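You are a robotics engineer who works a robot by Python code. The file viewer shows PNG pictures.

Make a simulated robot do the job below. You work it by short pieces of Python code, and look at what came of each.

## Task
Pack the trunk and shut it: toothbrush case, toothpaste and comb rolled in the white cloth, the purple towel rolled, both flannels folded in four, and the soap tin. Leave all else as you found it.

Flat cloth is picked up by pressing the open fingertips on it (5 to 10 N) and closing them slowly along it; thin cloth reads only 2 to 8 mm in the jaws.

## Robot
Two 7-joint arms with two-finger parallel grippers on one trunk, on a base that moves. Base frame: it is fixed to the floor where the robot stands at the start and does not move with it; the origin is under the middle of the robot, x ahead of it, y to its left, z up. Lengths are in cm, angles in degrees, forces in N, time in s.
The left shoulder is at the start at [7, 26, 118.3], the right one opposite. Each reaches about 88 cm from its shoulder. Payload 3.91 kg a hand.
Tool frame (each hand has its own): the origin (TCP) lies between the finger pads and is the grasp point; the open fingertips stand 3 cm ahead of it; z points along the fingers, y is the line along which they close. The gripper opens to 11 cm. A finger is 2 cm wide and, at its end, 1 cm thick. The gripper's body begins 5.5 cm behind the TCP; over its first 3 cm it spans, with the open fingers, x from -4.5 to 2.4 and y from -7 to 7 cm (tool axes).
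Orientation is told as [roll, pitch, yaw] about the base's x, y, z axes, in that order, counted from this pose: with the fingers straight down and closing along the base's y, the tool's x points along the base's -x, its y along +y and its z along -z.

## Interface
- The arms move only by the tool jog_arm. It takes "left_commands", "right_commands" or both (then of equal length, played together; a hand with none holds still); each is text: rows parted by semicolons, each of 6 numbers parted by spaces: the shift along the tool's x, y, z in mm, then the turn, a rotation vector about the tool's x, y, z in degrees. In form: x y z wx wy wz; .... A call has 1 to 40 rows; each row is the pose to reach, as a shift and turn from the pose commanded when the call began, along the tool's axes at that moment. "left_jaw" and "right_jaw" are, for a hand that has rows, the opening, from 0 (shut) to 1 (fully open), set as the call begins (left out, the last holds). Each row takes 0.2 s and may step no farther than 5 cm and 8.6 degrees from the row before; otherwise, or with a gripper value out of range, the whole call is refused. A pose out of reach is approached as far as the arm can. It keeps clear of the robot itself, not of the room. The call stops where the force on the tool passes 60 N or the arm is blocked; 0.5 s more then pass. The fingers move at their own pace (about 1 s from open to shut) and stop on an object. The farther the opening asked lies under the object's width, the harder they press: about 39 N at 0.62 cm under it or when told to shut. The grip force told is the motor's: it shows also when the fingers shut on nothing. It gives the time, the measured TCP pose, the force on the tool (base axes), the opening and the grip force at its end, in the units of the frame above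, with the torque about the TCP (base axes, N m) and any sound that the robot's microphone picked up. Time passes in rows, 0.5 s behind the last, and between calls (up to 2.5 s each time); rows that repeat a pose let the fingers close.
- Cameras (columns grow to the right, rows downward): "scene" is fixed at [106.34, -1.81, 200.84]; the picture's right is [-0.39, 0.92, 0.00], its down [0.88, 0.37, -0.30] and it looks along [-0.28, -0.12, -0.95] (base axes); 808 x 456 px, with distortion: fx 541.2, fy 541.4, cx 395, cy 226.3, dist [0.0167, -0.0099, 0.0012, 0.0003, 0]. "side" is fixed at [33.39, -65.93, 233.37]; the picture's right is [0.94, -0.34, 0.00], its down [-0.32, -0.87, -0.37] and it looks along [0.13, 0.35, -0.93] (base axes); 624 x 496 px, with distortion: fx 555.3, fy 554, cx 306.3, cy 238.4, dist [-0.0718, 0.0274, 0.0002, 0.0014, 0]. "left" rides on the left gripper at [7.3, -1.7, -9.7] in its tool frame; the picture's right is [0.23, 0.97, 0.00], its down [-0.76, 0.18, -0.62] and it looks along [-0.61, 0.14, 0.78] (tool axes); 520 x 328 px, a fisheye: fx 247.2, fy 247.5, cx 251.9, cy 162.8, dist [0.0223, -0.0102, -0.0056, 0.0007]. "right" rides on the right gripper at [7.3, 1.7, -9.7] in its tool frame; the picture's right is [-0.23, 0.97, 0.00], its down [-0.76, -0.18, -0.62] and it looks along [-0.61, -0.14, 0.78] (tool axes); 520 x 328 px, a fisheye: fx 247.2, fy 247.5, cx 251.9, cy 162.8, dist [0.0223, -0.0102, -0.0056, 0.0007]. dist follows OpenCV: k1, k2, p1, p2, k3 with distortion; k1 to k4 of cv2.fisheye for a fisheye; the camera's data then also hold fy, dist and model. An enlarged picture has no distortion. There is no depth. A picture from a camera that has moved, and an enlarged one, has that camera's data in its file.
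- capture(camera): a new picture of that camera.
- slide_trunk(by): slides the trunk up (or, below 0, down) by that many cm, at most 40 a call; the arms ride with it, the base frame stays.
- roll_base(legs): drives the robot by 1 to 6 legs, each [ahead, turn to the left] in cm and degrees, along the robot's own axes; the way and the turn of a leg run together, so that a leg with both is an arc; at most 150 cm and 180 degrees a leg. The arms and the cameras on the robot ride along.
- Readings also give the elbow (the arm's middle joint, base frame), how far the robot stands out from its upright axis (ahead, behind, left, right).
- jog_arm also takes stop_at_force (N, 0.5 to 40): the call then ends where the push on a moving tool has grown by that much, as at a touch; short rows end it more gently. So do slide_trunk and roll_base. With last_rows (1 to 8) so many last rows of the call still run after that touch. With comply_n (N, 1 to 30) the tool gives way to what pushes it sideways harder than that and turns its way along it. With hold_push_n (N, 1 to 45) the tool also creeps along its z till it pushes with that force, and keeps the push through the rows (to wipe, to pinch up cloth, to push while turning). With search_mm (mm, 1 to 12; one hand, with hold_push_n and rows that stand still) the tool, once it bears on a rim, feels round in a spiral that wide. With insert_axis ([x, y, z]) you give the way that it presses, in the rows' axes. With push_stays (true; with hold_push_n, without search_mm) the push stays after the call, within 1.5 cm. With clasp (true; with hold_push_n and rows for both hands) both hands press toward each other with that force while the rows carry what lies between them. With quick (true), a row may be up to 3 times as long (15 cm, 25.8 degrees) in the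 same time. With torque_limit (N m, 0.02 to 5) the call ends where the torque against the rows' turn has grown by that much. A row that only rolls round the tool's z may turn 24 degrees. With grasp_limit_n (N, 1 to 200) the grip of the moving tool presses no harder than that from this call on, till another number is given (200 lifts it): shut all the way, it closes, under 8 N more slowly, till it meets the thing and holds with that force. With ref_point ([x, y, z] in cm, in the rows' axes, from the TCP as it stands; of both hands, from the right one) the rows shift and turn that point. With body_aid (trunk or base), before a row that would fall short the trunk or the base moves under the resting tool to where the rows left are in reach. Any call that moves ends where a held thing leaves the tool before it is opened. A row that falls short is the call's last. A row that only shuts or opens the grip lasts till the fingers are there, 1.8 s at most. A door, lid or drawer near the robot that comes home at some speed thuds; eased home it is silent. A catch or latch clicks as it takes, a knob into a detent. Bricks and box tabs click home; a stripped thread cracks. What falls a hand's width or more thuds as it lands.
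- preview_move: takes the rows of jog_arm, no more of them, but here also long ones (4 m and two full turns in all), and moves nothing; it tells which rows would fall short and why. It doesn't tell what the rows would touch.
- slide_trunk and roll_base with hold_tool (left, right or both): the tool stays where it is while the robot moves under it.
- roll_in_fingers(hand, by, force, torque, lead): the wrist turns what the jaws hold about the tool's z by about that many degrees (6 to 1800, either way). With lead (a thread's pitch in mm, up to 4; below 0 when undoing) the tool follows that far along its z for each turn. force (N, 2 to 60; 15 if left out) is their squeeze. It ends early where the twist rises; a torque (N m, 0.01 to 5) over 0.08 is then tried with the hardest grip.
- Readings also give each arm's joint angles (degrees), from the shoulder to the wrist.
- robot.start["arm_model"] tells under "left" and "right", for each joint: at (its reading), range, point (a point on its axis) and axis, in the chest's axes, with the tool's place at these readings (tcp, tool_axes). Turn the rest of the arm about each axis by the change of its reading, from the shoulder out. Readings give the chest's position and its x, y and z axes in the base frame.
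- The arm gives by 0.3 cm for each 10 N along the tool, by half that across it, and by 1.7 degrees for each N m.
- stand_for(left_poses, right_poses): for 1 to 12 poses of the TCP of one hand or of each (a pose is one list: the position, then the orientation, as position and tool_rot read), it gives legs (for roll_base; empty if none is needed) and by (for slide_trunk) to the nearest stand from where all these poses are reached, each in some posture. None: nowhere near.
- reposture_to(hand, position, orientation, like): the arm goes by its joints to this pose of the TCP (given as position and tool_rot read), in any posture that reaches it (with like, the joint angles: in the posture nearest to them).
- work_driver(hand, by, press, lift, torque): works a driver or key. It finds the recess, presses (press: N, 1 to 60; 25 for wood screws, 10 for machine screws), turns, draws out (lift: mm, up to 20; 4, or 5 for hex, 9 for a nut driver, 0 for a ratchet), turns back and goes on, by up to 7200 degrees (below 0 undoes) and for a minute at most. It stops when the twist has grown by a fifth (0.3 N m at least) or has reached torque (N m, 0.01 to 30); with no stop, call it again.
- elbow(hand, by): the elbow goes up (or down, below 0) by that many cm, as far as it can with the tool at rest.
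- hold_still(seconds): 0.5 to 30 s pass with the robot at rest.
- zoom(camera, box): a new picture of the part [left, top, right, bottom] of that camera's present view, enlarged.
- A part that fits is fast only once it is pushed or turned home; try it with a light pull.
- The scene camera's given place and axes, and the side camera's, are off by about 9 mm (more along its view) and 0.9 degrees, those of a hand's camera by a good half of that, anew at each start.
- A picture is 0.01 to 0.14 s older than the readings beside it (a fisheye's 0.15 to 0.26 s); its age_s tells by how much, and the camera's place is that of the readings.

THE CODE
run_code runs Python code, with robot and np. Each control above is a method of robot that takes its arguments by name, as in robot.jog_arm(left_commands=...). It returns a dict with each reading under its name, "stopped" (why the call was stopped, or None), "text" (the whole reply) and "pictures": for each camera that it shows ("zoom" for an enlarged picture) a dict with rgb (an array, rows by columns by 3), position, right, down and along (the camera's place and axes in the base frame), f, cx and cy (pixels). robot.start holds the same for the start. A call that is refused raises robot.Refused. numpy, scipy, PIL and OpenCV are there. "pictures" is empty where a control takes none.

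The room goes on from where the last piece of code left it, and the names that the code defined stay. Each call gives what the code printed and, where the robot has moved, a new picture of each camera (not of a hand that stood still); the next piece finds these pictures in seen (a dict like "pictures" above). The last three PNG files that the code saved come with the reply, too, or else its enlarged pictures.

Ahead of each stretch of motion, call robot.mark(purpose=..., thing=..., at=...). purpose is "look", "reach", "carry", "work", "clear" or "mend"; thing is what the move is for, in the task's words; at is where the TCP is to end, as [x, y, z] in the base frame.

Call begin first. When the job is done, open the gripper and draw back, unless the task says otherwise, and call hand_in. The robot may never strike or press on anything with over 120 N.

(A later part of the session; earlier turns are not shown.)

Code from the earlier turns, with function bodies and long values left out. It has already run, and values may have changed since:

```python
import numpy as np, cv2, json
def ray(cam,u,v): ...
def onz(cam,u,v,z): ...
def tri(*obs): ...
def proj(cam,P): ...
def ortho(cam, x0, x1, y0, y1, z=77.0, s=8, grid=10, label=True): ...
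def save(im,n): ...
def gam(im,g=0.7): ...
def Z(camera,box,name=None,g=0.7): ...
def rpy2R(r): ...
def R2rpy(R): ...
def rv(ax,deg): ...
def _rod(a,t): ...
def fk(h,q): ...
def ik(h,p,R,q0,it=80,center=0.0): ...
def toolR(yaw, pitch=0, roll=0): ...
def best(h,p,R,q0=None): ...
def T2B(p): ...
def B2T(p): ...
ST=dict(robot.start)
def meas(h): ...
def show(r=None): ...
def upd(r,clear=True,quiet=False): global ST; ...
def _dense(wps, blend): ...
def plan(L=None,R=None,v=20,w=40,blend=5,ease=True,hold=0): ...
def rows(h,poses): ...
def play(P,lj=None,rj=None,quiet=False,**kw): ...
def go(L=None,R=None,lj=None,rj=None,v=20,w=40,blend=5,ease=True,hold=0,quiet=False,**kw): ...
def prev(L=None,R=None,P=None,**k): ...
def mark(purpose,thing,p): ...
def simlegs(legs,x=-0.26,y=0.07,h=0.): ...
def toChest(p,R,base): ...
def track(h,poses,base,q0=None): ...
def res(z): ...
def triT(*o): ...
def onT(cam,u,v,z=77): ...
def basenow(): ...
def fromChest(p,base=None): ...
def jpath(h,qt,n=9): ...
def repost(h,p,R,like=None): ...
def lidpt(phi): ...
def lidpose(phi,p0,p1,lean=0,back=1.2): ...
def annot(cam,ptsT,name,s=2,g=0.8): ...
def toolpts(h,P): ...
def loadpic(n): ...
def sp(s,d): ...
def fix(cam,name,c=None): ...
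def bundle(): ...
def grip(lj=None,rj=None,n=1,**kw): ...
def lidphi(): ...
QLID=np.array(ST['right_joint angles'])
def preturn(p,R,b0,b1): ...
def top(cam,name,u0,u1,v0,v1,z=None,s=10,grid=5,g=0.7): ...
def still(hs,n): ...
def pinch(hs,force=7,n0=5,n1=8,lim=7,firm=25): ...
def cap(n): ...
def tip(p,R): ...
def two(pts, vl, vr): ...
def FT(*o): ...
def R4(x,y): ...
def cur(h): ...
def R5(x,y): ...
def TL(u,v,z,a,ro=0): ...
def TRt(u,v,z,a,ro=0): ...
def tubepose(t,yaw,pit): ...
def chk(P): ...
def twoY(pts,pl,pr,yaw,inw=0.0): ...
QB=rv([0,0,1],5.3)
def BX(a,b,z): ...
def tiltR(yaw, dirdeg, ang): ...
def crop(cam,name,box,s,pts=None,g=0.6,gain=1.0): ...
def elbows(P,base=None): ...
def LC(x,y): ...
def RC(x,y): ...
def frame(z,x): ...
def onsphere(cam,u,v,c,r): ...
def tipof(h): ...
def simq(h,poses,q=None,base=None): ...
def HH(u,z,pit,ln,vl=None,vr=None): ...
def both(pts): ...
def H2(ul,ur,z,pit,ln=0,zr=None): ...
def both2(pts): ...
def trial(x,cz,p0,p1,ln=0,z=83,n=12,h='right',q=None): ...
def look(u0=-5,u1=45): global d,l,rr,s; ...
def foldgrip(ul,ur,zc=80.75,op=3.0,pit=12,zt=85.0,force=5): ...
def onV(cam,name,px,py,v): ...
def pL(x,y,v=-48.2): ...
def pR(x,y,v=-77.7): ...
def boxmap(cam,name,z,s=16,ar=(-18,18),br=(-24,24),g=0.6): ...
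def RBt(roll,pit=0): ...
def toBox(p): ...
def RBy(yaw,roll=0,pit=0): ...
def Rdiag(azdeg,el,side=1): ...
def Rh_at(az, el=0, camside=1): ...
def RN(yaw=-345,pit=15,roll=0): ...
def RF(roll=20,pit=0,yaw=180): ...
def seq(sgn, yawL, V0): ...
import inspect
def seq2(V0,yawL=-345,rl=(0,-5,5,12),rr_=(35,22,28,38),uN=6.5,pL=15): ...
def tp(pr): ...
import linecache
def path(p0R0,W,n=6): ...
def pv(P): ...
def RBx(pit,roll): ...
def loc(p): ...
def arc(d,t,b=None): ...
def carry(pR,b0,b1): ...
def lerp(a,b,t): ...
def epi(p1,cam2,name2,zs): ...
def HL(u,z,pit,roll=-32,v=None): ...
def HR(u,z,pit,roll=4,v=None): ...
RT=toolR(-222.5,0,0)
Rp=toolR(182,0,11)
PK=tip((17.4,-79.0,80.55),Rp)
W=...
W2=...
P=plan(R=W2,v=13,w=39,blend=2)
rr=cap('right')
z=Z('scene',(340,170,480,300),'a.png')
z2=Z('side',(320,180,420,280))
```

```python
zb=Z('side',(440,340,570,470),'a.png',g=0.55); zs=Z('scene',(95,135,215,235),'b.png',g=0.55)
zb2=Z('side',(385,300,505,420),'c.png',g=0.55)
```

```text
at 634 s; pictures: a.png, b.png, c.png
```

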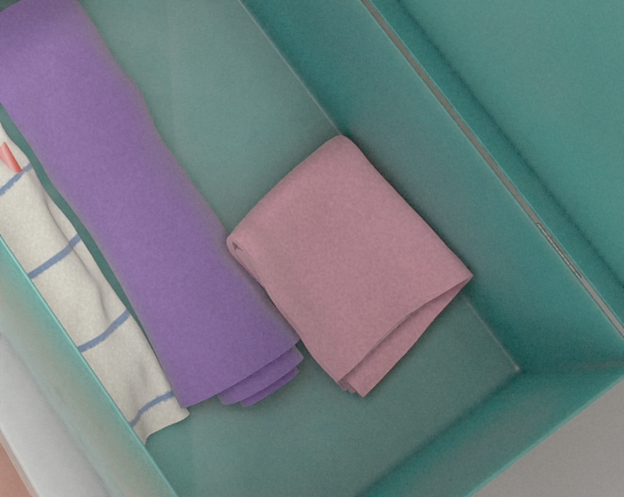

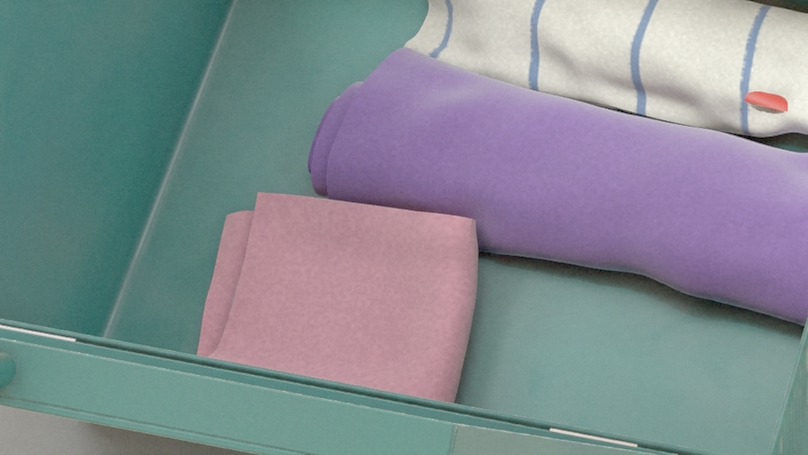

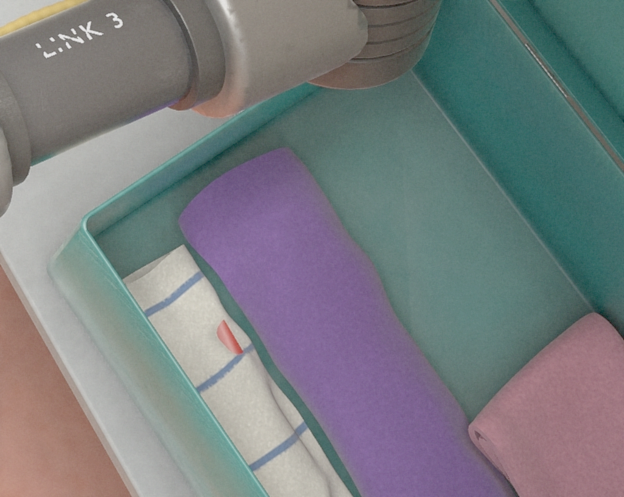

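```python
def tb(*o):
    p,e=FT(*o); return np.round(toBox(p),1),e
print('pink top corner',tb((zs,'scene',258,193),(zb,'side',336,381)))
print('pink low corner',tb((zs,'scene',227,214),(zb,'side',362,395)))
print('pink fold end',tb((zs,'scene',474,220),(zb,'side',229,238)))
print('towel corner',tb((zs,'scene',404,47),(zb,'side',187,407)))
print('red',tb((zs,'scene',787,108),(zb2,'side',222,322)))
for zz in(81,82,83,84): print(zz,[np.round(toBox(onT(fix(zb2,'side'),x,y,zz)),1) for x,y in((292,152),(340,225),(382,283),(400,325),(465,420))],np.round(toBox(onT(fix(zs,'scene'),690,290,zz)),1),np.round(toBox(onT(fix(zs,'scene'),800,322,zz)),1))
```

```text
pink top corner (array([  1.8, -14.5,  82.5]), [0.07, 0.07])
pink low corner (array([  3. , -16.2,  81.6]), [0.01, 0.01])
pink fold end (array([ 1.4, -2.8, 83.1]), [0.04, 0.04])
towel corner (array([ -7.9, -10.3,  81.7]), [0.02, 0.02])
red (array([-8. , 11. , 82.4]), [0.01, 0.01])
81 [array([ 3.2, 17.6, 81. ]), array([ 2.9, 11.9, 81. ]), array([ 2.9,  7.3, 81. ]), array([ 2.2,  4.5, 81. ]), array([ 2. , -2.6, 81. ])] [ 2.4  8.3 81. ] [ 3.  14.4 81. ]
82 [array([ 2.9, 17.6, 82. ]), array([ 2.6, 11.9, 82. ]), array([ 2.6,  7.4, 82. ]), array([ 1.9,  4.6, 82. ]), array([ 1.7, -2.5, 82. ])] [ 2.6  8.7 82. ] [ 3.3 14.8 82. ]
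83 [array([ 2.6, 17.5, 83. ]), array([ 2.3, 11.9, 83. ]), array([ 2.3,  7.4, 83. ]), array([ 1.6,  4.6, 83. ]), array([ 1.4, -2.4, 83. ])] [ 3.   9.1 83. ] [ 3.6 15.1 83. ]
84 [array([ 2.2, 17.5, 84. ]), array([ 2. , 11.9, 84. ]), array([ 2. ,  7.4, 84. ]), array([ 1.3,  4.6, 84. ]), array([ 1.1, -2.3, 84. ])] [ 3.3  9.5 84. ] [ 3.9 15.5 84. ]
at 634 s; pictures: none, as the robot has not moved
```

```python
Rp=toolR(182,0,15); PK=tip((17.3,-66.45,81.0),Rp)
mark('reach','yellow flannel',tuple(PK[0]))
r=go(R=[tip((17.3,-66.5,84),Rp),PK],rj=4.5,v=8,blend=1,quiet=True); print(ST['right_force'],ST['right_grip_width'])
mark('work','yellow flannel',tuple(PK[0]))
r=pinch(['right'],force=5,n0=2,n1=9,lim=9)
r=grip(None,0,n=2,grasp_limit_n=16)
rr=cap('right'); save(np.array(crop(rr,'right',(60,0,460,260),2.5)),'b.png')
z2=Z('side',(320,180,420,280),'a.png')
A0=6.8
WC=[tip((17.3,-65.3,86),toolR(182,0,17)),tip((17.5,-63.5,95),toolR(175,0,12)),tip((19,-70,107),toolR(140,3,6)),tip((22,-88,114),toolR(85,5,0)),tip((24,-108,114),toolR(35,6,-5)),tip(BX(A0-1.2,-11.5,111),RBx(6,-12)),tip(BX(A0-0.6,-13.5,103),RBx(5,-16)),tip(BX(A0,-15.6,96),RBx(4,-20))]
WD=[tip(BX(A0,-15,93.8),RBx(4,-24)),tip(BX(A0,-11,91),RBx(4,-30)),tip(BX(A0,-6.5,87.8),RBx(4,-36)),tip(BX(A0,-4.2,85.0),RBx(4,-40))]
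P=plan(R=WC+WD,v=19,w=39,blend=4); print(len(P['right']),chk(P)); elbows(P)
```

```text
[0.4, -0.7, 0.3] 4.52
pressed [('right', np.float64(83.68), 2.2)]
closed [('right', np.float64(83.57), 5.5, 1.88, 6.1)]
t 640.3 stopped None | base [-29.53 -65.66] 7.7 chest z 131.79
  l [ 14.99 -23.05  98.12] z [ 0.05  0.01 -1.  ] x [ 0.94 -0.34  0.04] F [ 1.19 -0.16  0.2 ] w 2.36 g 0.0 q [ 101   60 -122  112  -65   -6  -60] el [ -1.  -8. 134.]
  r [ 17.35 -67.11  83.78] z [-0.    0.27 -0.96] x [1.   0.03 0.01] F [-0.61 -0.02  5.7 ] w 1.6 g 13.7 q [  75    8 -115   86  -46   -9  -17] el [ 14. -94. 121.]
  >> right joints allow a turn about the tool's z of: [210.0, -170.0]
37 True
right elbow v range -122.0 -93.0 end [  10. -111.  125.] [  81.   34. -129.   71.  -67.  -28.  130.]
at 640 s; pictures: scene, right, side, b.png, a.png
```

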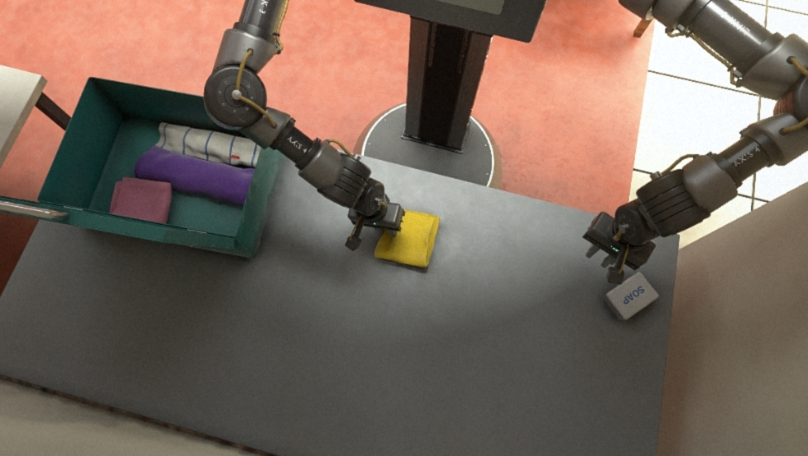

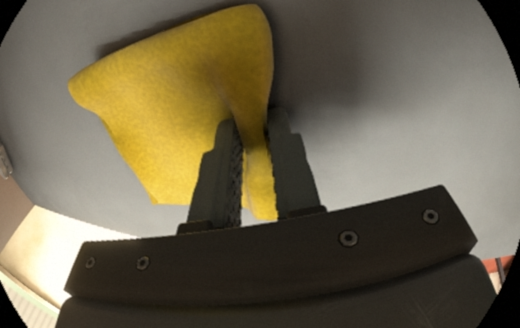

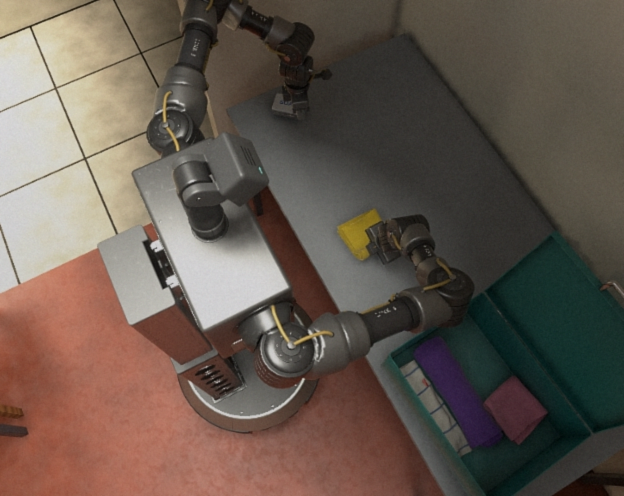

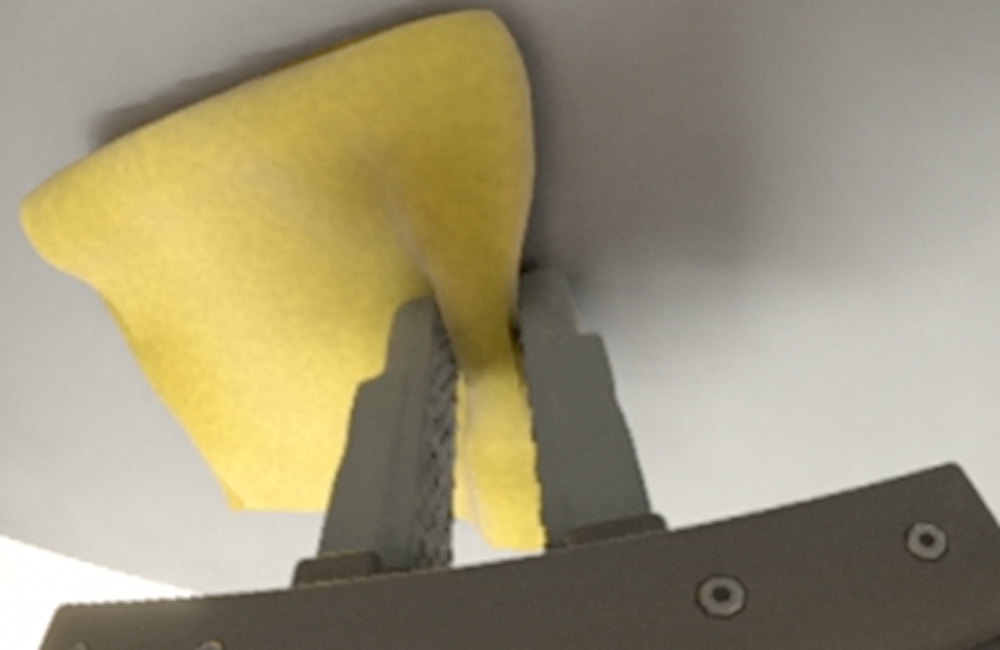

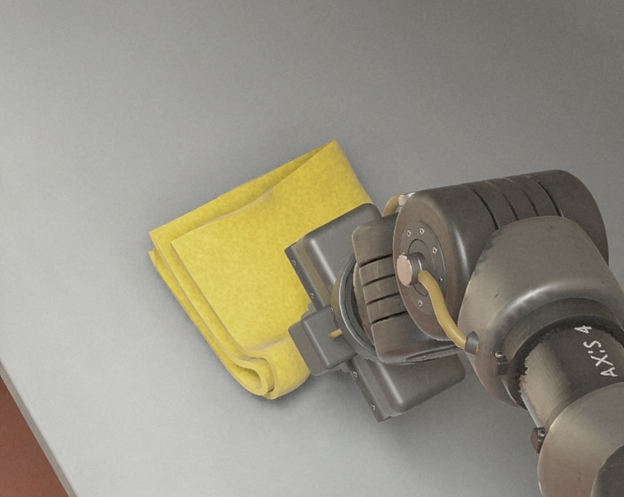

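```python
mark('carry','yellow flannel',tuple(WD[-1][0]))
P=plan(R=WC[:3],v=14,w=39,blend=4)
if chk(P): r=play(P)
rr=cap('right'); save(np.array(crop(rr,'right',(60,0,460,260),2.5)),'b.png')
z=Z('scene',(300,130,440,270),'a.png'); z2=Z('side',(330,190,450,300),'c.png')
```

```text
t 643.2 stopped None | base [-29.53 -65.66] 7.7 chest z 131.8
  l [ 15.04 -23.08  98.12] z [ 0.05  0.01 -1.  ] x [ 0.94 -0.34  0.04] F [ 0.88 -0.22  0.  ] w 2.36 g 0.1 q [ 101   60 -122  112  -65   -6  -60] el [ -1.  -8. 134.]
  r [ 18.81 -70.27 109.99] z [ 0.05  0.1  -0.99] x [ 0.77 -0.64 -0.03] F [ 0.15 -0.42 -0.7 ] w 0.97 g 13.7 q [ 106   11 -104  106  -69    9   46] el [ 14. -96. 142.]
  >> right joints allow a turn about the tool's z of: [120.0, -230.0]
at 644 s; pictures: scene, right, side, b.png, a.png, c.png
```

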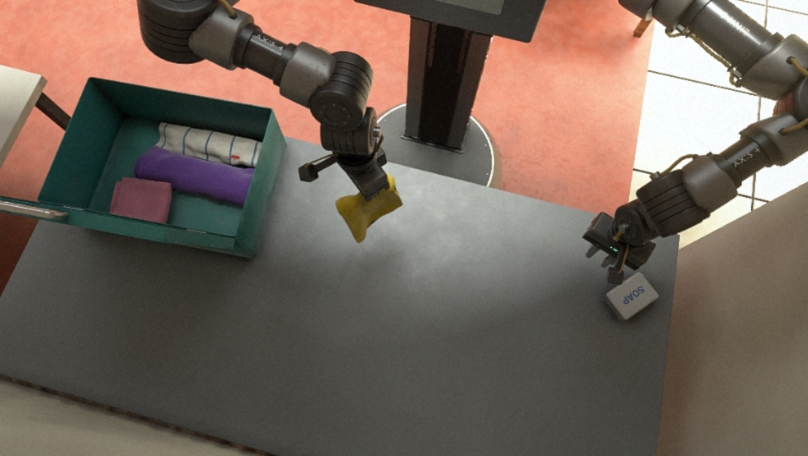

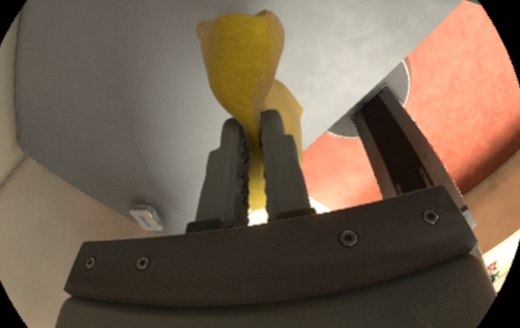

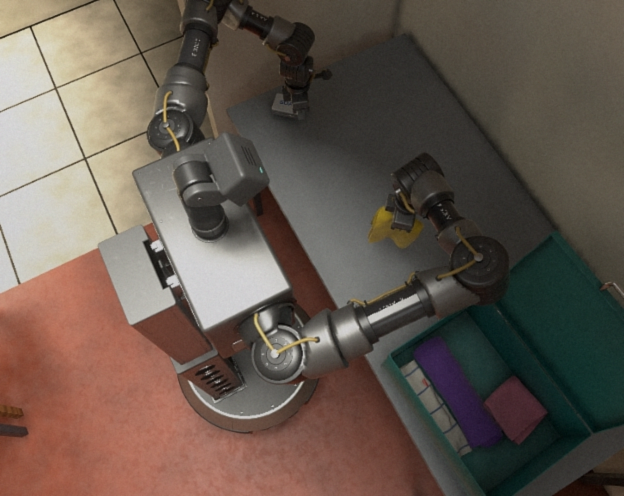

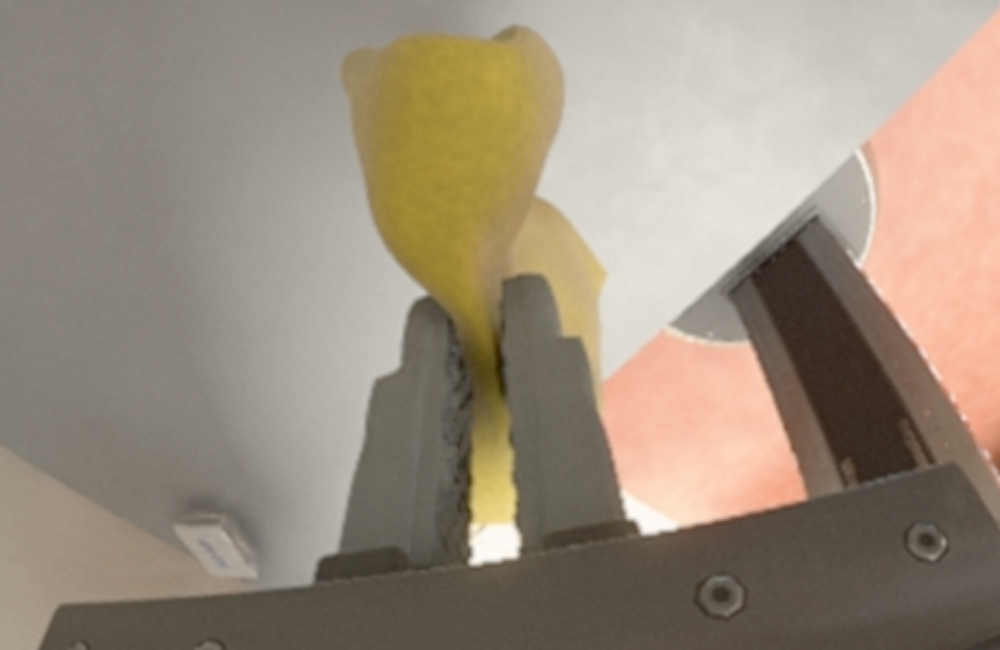

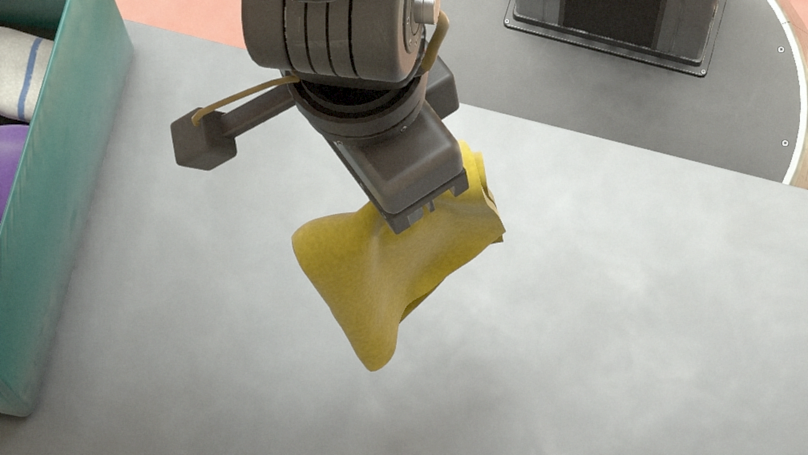

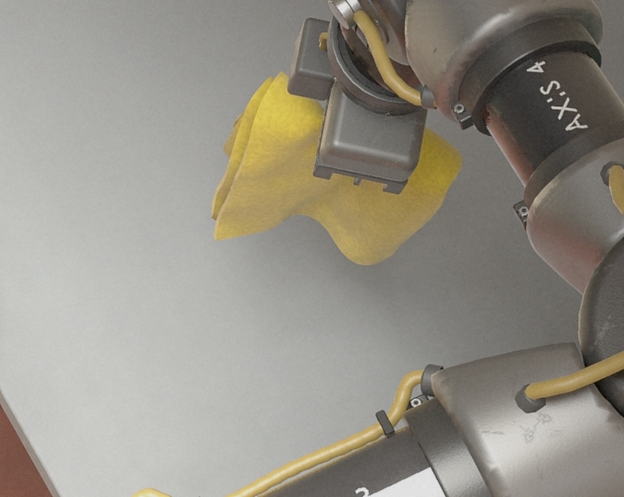

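```python
A0=6.4
WC2=[tip((21.5,-86,114),toolR(95,5,2)),tip((23.5,-108,115),toolR(38,6,-5)),tip(BX(A0-1.4,-11.5,112),RBx(5,-12)),tip(BX(A0-0.9,-13.5,103.5),RBx(4,-16)),tip(BX(A0-0.2,-15.6,96.3),RBx(3,-20))]
P=plan(R=WC2,v=19,w=39,blend=5); elbows(P)
if chk(P): r=play(P)
rr=cap('right'); save(np.array(crop(rr,'right',(60,0,460,260),2.5)),'b.png')
z=Z('scene',(30,70,230,250),'a.png'); z2=Z('side',(430,340,590,496),'c.png')
```

```text
right elbow v range -122.0 -97.0 end [   3. -120.  134.] [  99.   52. -131.   64.  -62.   -1.   99.]
t 650.3 stopped None | base [-29.53 -65.66] 7.7 chest z 131.78
  l [ 15.03 -23.11  98.13] z [ 0.05  0.01 -1.  ] x [ 0.94 -0.34  0.04] F [ 1.37 -0.28  0.1 ] w 2.36 g 0.1 q [ 101   60 -122  112  -65   -6  -60] el [ -1.  -8. 134.]
  r [  26.33 -130.04   99.16] z [ 0.08 -0.34 -0.94] x [-0.99 -0.11 -0.05] F [ 0.03 -0.51 -1.  ] w 0.95 g 13.5 q [  96   53 -124   63  -65   -4   96] el [   2. -120.  133.]
  >> right joints allow a turn about the tool's z of: [80.0, -270.0]
at 651 s; pictures: scene, right, side, b.png, a.png, c.png
```

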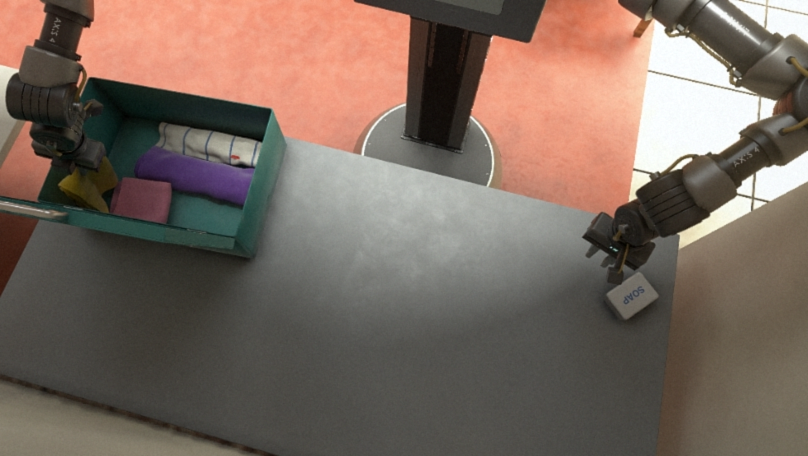

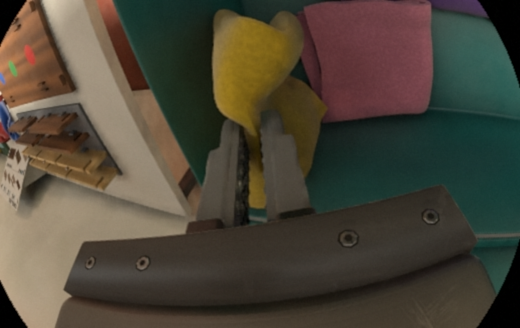

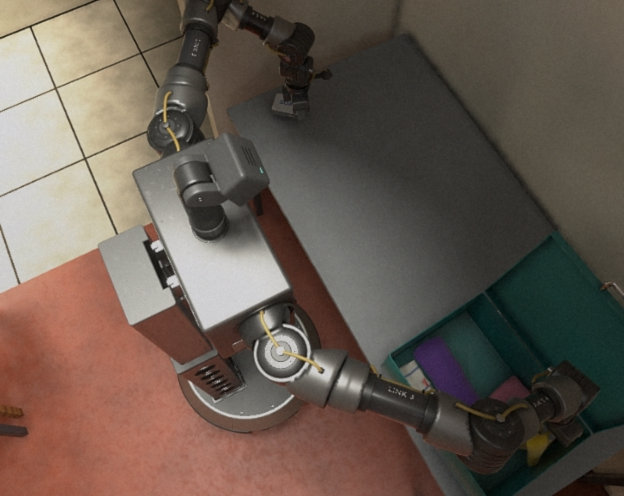

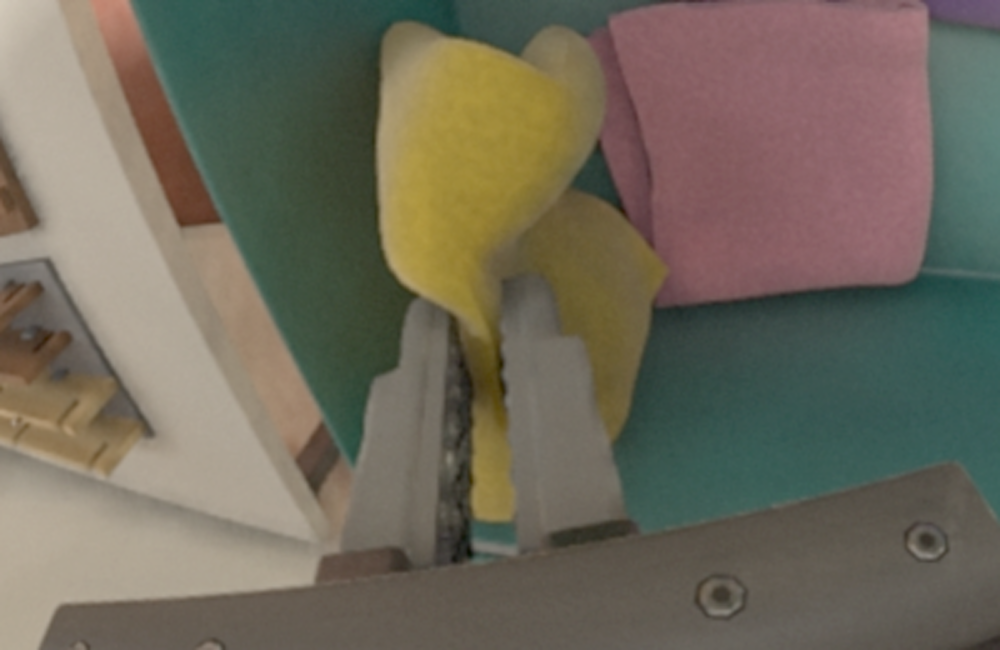

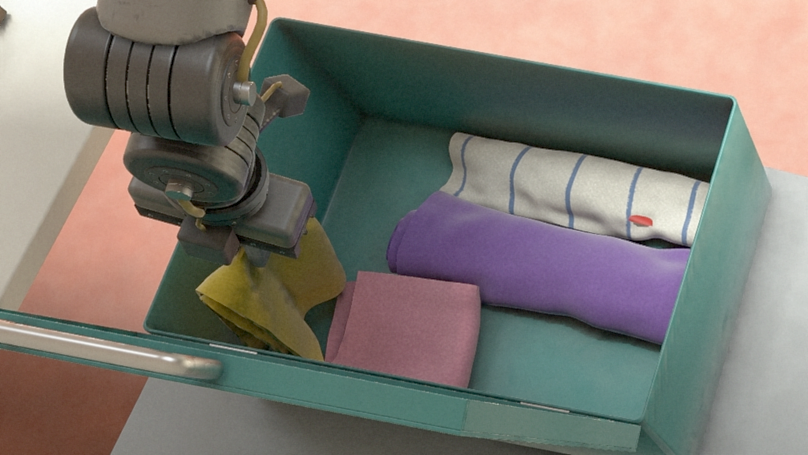

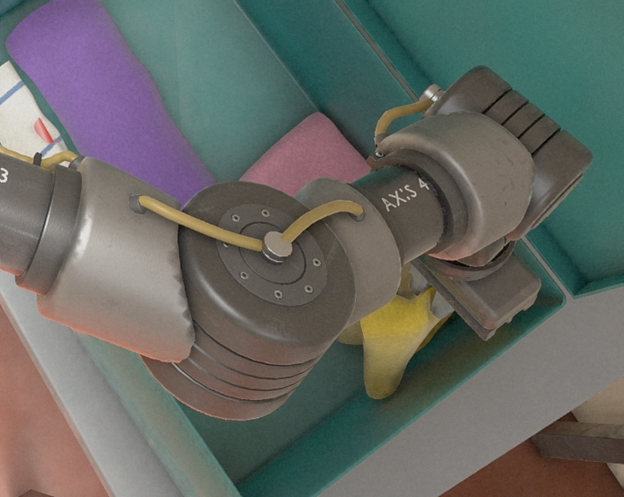

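```python
WD=[tip(BX(A0,-15.2,93.6),RBx(3,-26)),tip(BX(A0,-11,90.8),RBx(3,-32)),tip(BX(A0+0.1,-6.3,87.8),RBx(3,-37)),tip(BX(A0+0.2,-3.8,85.2),RBx(3,-40))]
P=plan(R=WD,v=10,w=39,blend=2)
if chk(P): r=play(P)
rr=cap('right'); save(np.array(crop(rr,'right',(60,0,460,260),2.5)),'b.png')
z=Z('scene',(70,130,230,250),'a.png'); z2=Z('side',(450,350,570,470),'c.png')
```

```text
t 653.3 stopped None | base [-29.53 -65.66] 7.7 chest z 131.86
  l [ 15.03 -23.12  98.12] z [ 0.05  0.01 -1.  ] x [ 0.94 -0.34  0.04] F [ 1.14 -0.55 -0.1 ] w 2.36 g 0.0 q [ 101   60 -122  112  -65   -6  -60] el [ -1.  -8. 134.]
  r [  25.71 -117.19   87.5 ] z [ 0.11 -0.63 -0.77] x [-0.99 -0.13 -0.04] F [-0.32 -0.87 -0.3 ] w 0.91 g 14.2 q [  78   35 -121   70  -72  -31  128] el [   9. -111.  124.]
  >> right joints allow a turn about the tool's z of: [50.0, -310.0]
at 653 s; pictures: scene, right, side, b.png, a.png, c.png
```

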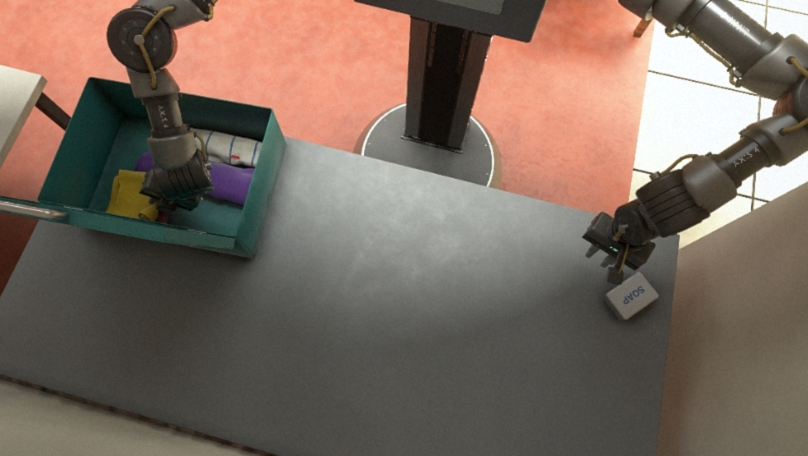

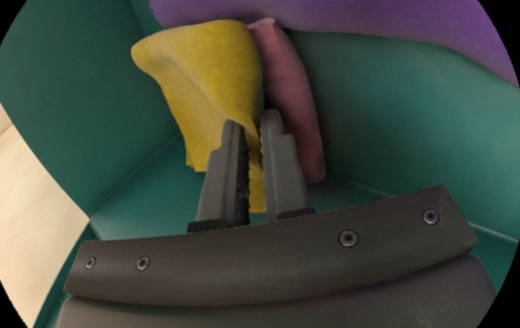

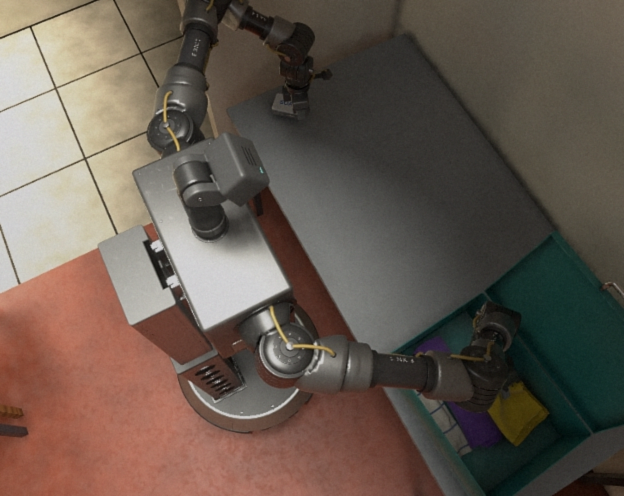

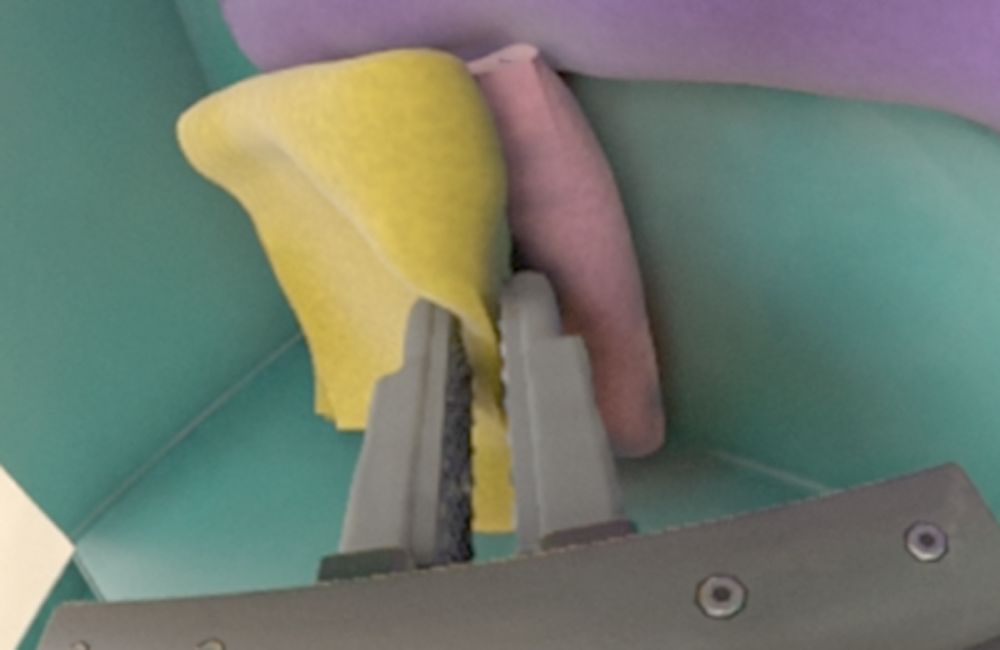

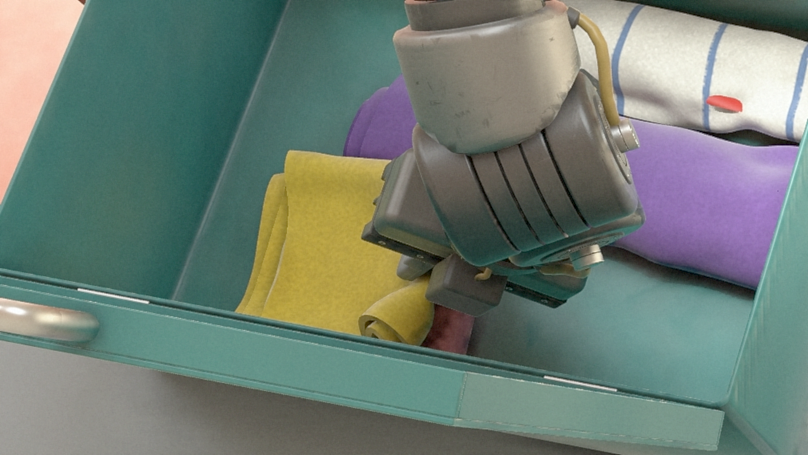

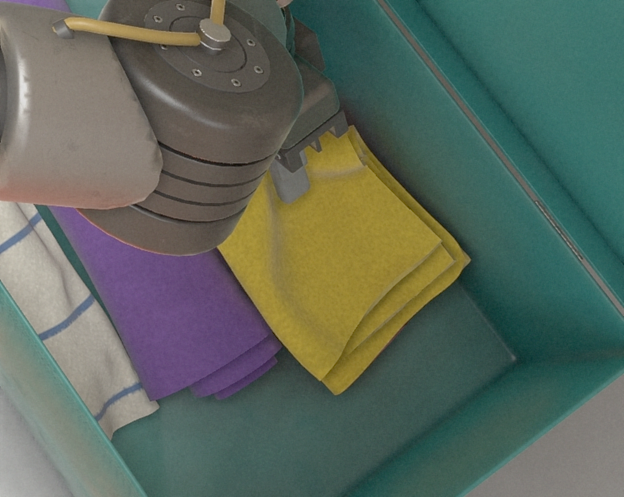

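```python
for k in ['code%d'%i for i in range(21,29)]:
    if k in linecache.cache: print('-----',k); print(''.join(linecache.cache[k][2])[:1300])
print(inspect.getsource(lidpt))
for ph in(0,20,50,80,100,104): print(ph,lidpt(ph).round(1),lidpose(ph,20,55,8)[0].round(1))
LP=[lidpose(ph,20,55,8) for ph in range(104,-1,-4)]
for d_,t_ in((0,-15),(6,-35),(10,-40),(14,-40),(10,-50),(16,-45),(18,-40),(20,-35)):
    for cz in(131.8,138):
        b1=arc(d_,t_)[:3]+(cz,)
        # left: tin placing
        TP=tip(BX(8,9,81.2),QB@toolR(0,0,-0))
        ql,e,J=ik('left',*toChest(*TP,b1),[85,0,-130,55,-60,25,-150],it=120,center=0.3)
        qr,er,Jr=ik('right',*toChest(*LP[0],b1),QLID,it=120,center=0.3)
        print(d_,t_,cz,'L',ql.round(),round(e,1),'| R',qr.round(),round(er,1),simq('right',LP,q=qr,base=b1)[:3])
```

```text
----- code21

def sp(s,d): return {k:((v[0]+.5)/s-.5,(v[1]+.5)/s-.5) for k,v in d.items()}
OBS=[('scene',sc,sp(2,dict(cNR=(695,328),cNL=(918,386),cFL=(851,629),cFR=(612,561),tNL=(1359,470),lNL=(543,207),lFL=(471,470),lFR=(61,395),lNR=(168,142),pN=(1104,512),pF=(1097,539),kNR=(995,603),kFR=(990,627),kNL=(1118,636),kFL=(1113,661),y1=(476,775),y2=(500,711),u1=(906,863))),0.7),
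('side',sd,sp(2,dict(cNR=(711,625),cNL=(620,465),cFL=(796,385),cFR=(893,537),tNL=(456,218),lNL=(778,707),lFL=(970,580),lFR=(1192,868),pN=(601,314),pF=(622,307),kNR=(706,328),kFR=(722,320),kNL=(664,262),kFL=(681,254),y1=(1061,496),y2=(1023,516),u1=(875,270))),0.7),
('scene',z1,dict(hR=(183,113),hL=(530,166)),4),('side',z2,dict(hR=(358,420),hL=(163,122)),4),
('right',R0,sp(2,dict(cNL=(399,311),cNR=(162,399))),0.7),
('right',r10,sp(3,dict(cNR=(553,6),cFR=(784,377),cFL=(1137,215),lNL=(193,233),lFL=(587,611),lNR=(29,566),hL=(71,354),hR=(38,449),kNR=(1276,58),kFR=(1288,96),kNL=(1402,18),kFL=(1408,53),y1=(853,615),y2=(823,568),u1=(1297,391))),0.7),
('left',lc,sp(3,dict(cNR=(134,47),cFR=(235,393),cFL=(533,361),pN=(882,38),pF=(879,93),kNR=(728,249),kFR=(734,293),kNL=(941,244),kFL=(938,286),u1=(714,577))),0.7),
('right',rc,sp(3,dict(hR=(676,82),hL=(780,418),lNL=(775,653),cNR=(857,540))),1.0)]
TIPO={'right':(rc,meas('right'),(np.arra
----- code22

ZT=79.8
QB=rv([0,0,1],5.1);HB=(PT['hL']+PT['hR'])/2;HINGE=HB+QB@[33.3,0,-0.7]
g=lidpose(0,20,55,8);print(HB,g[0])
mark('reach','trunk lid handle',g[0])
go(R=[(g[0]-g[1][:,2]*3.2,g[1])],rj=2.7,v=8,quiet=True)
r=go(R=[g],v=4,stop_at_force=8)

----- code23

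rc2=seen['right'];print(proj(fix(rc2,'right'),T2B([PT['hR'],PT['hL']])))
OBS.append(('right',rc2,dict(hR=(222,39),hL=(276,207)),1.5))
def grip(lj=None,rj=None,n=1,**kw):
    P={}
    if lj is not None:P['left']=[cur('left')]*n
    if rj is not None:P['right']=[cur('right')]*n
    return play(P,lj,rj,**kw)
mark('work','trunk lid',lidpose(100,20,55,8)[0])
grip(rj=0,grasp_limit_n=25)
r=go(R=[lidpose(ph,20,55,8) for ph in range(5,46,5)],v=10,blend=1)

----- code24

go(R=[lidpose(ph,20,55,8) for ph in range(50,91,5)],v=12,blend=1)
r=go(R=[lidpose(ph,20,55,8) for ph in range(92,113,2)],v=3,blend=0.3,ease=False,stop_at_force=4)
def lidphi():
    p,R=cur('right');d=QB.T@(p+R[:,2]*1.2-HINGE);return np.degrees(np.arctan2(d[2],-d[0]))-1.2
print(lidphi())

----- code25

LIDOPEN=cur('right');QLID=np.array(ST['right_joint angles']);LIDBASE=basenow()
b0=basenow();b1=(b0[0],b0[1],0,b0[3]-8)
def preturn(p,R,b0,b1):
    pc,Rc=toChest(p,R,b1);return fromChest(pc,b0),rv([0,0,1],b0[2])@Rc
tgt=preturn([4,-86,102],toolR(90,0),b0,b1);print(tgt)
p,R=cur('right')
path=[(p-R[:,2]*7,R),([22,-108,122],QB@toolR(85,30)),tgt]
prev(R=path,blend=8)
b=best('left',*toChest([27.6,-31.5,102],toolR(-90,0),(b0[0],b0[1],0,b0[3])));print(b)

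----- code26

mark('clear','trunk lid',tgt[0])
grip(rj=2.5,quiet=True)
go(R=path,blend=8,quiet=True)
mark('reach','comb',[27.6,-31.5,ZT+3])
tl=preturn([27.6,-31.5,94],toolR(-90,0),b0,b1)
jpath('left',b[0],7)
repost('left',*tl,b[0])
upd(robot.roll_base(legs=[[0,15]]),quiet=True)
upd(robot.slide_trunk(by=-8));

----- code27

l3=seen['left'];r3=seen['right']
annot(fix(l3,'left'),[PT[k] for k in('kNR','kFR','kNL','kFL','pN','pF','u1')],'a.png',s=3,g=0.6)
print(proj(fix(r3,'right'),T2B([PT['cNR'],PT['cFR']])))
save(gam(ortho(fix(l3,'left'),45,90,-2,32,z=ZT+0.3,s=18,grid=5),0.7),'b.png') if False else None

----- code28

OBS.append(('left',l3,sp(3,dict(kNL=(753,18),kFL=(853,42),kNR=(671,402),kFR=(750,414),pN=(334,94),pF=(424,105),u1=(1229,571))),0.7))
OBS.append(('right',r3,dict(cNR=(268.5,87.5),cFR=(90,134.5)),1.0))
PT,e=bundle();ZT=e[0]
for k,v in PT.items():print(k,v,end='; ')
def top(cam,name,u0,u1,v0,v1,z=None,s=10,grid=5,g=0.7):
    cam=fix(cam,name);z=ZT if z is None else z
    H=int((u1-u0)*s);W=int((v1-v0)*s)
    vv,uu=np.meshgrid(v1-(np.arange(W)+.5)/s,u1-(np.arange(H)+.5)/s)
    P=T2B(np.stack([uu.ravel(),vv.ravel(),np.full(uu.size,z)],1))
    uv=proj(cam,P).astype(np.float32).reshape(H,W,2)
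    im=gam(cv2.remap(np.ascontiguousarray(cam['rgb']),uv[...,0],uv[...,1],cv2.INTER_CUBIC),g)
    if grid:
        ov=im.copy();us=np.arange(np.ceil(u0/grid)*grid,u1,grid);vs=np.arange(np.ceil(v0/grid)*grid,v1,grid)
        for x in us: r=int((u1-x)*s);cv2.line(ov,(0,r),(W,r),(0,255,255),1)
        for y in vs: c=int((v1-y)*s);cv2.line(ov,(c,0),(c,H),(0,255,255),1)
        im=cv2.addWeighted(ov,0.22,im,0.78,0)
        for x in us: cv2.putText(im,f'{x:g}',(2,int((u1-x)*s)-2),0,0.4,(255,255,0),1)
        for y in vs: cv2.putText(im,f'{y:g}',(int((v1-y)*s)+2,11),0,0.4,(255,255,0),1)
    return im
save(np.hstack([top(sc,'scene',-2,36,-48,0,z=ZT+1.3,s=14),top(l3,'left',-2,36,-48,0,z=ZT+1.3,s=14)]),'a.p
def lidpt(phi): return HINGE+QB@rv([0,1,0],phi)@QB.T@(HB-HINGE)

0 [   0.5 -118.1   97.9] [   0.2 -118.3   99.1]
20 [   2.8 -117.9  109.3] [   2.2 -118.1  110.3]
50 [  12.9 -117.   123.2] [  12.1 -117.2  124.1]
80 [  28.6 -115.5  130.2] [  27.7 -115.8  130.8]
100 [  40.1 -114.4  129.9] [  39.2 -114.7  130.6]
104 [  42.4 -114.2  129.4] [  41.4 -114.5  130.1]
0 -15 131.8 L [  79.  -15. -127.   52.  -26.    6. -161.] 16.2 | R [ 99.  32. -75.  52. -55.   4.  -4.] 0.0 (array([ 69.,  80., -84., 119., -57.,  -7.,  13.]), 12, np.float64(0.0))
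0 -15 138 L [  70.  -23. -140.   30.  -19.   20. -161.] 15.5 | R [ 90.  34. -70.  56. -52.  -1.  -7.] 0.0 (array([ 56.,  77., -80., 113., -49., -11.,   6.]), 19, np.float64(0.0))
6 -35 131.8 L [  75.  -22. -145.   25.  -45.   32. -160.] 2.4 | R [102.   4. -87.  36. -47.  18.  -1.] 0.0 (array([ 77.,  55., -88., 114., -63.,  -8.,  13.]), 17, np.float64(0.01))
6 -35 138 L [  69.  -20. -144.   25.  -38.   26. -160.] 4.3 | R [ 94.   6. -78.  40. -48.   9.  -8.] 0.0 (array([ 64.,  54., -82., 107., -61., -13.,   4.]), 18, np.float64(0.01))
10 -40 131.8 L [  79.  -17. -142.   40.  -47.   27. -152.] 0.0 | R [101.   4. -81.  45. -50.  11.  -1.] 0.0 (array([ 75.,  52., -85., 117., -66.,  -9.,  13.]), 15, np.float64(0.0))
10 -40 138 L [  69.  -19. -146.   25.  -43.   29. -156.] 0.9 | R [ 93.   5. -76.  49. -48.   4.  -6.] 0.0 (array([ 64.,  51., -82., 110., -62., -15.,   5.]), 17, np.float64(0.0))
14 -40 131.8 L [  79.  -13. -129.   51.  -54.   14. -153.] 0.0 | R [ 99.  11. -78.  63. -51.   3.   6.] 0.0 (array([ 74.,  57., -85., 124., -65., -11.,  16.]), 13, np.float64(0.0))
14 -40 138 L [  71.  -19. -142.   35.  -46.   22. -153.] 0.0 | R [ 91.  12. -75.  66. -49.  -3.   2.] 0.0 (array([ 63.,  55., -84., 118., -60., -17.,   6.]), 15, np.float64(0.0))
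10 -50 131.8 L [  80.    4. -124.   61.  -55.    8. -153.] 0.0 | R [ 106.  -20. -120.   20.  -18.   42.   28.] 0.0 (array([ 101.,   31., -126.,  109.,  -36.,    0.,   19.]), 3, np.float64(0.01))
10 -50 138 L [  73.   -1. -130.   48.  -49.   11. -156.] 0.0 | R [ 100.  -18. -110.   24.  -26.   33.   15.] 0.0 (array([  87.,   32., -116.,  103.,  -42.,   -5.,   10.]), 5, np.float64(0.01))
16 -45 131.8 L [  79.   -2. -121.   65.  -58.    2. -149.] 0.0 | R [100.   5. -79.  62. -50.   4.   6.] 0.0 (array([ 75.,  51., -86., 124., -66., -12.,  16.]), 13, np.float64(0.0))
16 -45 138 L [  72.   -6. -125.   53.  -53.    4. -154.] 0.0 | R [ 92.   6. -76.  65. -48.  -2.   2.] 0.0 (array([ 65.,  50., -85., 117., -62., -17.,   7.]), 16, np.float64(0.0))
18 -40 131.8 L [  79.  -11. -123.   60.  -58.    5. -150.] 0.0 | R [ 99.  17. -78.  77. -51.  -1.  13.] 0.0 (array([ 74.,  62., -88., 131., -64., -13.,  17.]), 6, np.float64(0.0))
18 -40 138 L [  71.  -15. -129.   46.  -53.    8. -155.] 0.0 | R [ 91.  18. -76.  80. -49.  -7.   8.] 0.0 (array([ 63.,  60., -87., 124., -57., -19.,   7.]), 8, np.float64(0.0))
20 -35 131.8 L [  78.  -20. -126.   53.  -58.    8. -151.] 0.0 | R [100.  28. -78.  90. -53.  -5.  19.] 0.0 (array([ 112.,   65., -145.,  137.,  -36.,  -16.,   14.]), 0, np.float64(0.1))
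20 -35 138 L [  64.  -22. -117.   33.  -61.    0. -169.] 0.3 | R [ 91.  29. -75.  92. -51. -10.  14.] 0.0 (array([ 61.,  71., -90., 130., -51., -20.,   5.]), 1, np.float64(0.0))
at 653 s; pictures: none, as the robot has not moved
```

```python
RW=tip((10,-120,121),lidpose(80,20,45,8)[1])
WR=[tip(BX(A0+0.2,-1.6,86.8),RBx(3,-40)),tip(BX(A0-0.5,0.8,93),RBx(4,-33)),tip(BX(2.5,1.5,106),QB@toolR(30,12,-15)),tip((15,-117,116),QB@toolR(65,30,0)),RW]
cl=cur('left'); TH=tip((16.9,-10.8,88.5),RT)
WL=[cl,lerp(cl,TH,0.05),tip((16,-17,94),toolR(-210,1,0)),tip((16.7,-12,91.5),toolR(-219,0,0)),TH]
P=plan(L=WL,R=WR,v=18,w=39,blend=3)
for h in P: P[h]=[cur(h)]*2+P[h]
elbows(P)
mark('clear','yellow flannel',tuple(RW[0]))
if chk(P): r=play(P,9.2,2.7)
l=cap('left')
zb=Z('side',(440,340,570,470),'a.png',g=0.55); zs=Z('scene',(90,130,230,240),'b.png',g=0.55)
save(top(l,'left',8,26,-19,-1,83,s=30,grid=2),'c.png')
```

```text
left elbow v range -8.0 -7.0 end [ -2.  -8. 131.] [  94.   61. -129.   85.  -55.    5. -109.]
right elbow v range -130.0 -111.0 end [ -28. -129.  127.] [130. 107. -90. 124. -82.  10.  14.]
t 662.7 stopped None | base [-29.53 -65.66] 7.7 chest z 131.86
  l [ 16.89 -10.82  91.44] z [-0. -0. -1.] x [ 0.74 -0.67  0.  ] F [ 1.44  0.21 -0.3 ] w 9.21 g 0.1 q [  91   62 -124   84  -57    4 -110] el [ -3.  -7. 130.]
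  r [   7.98 -120.46  123.19] z [ 0.68  0.2  -0.7 ] x [ 0.19 -0.98 -0.09] F [-0.35 -0.36 -0.3 ] w 2.72 g 0.1 q [124 106 -86 125 -80  10  15] el [ -29. -129.  128.]
  >> left joints allow a turn about the tool's z of: [70.0, -290.0] | right joints allow a turn about the tool's z of: [150.0, -180.0]
at 663 s; pictures: scene, right, left, side, a.png, b.png, c.png
```

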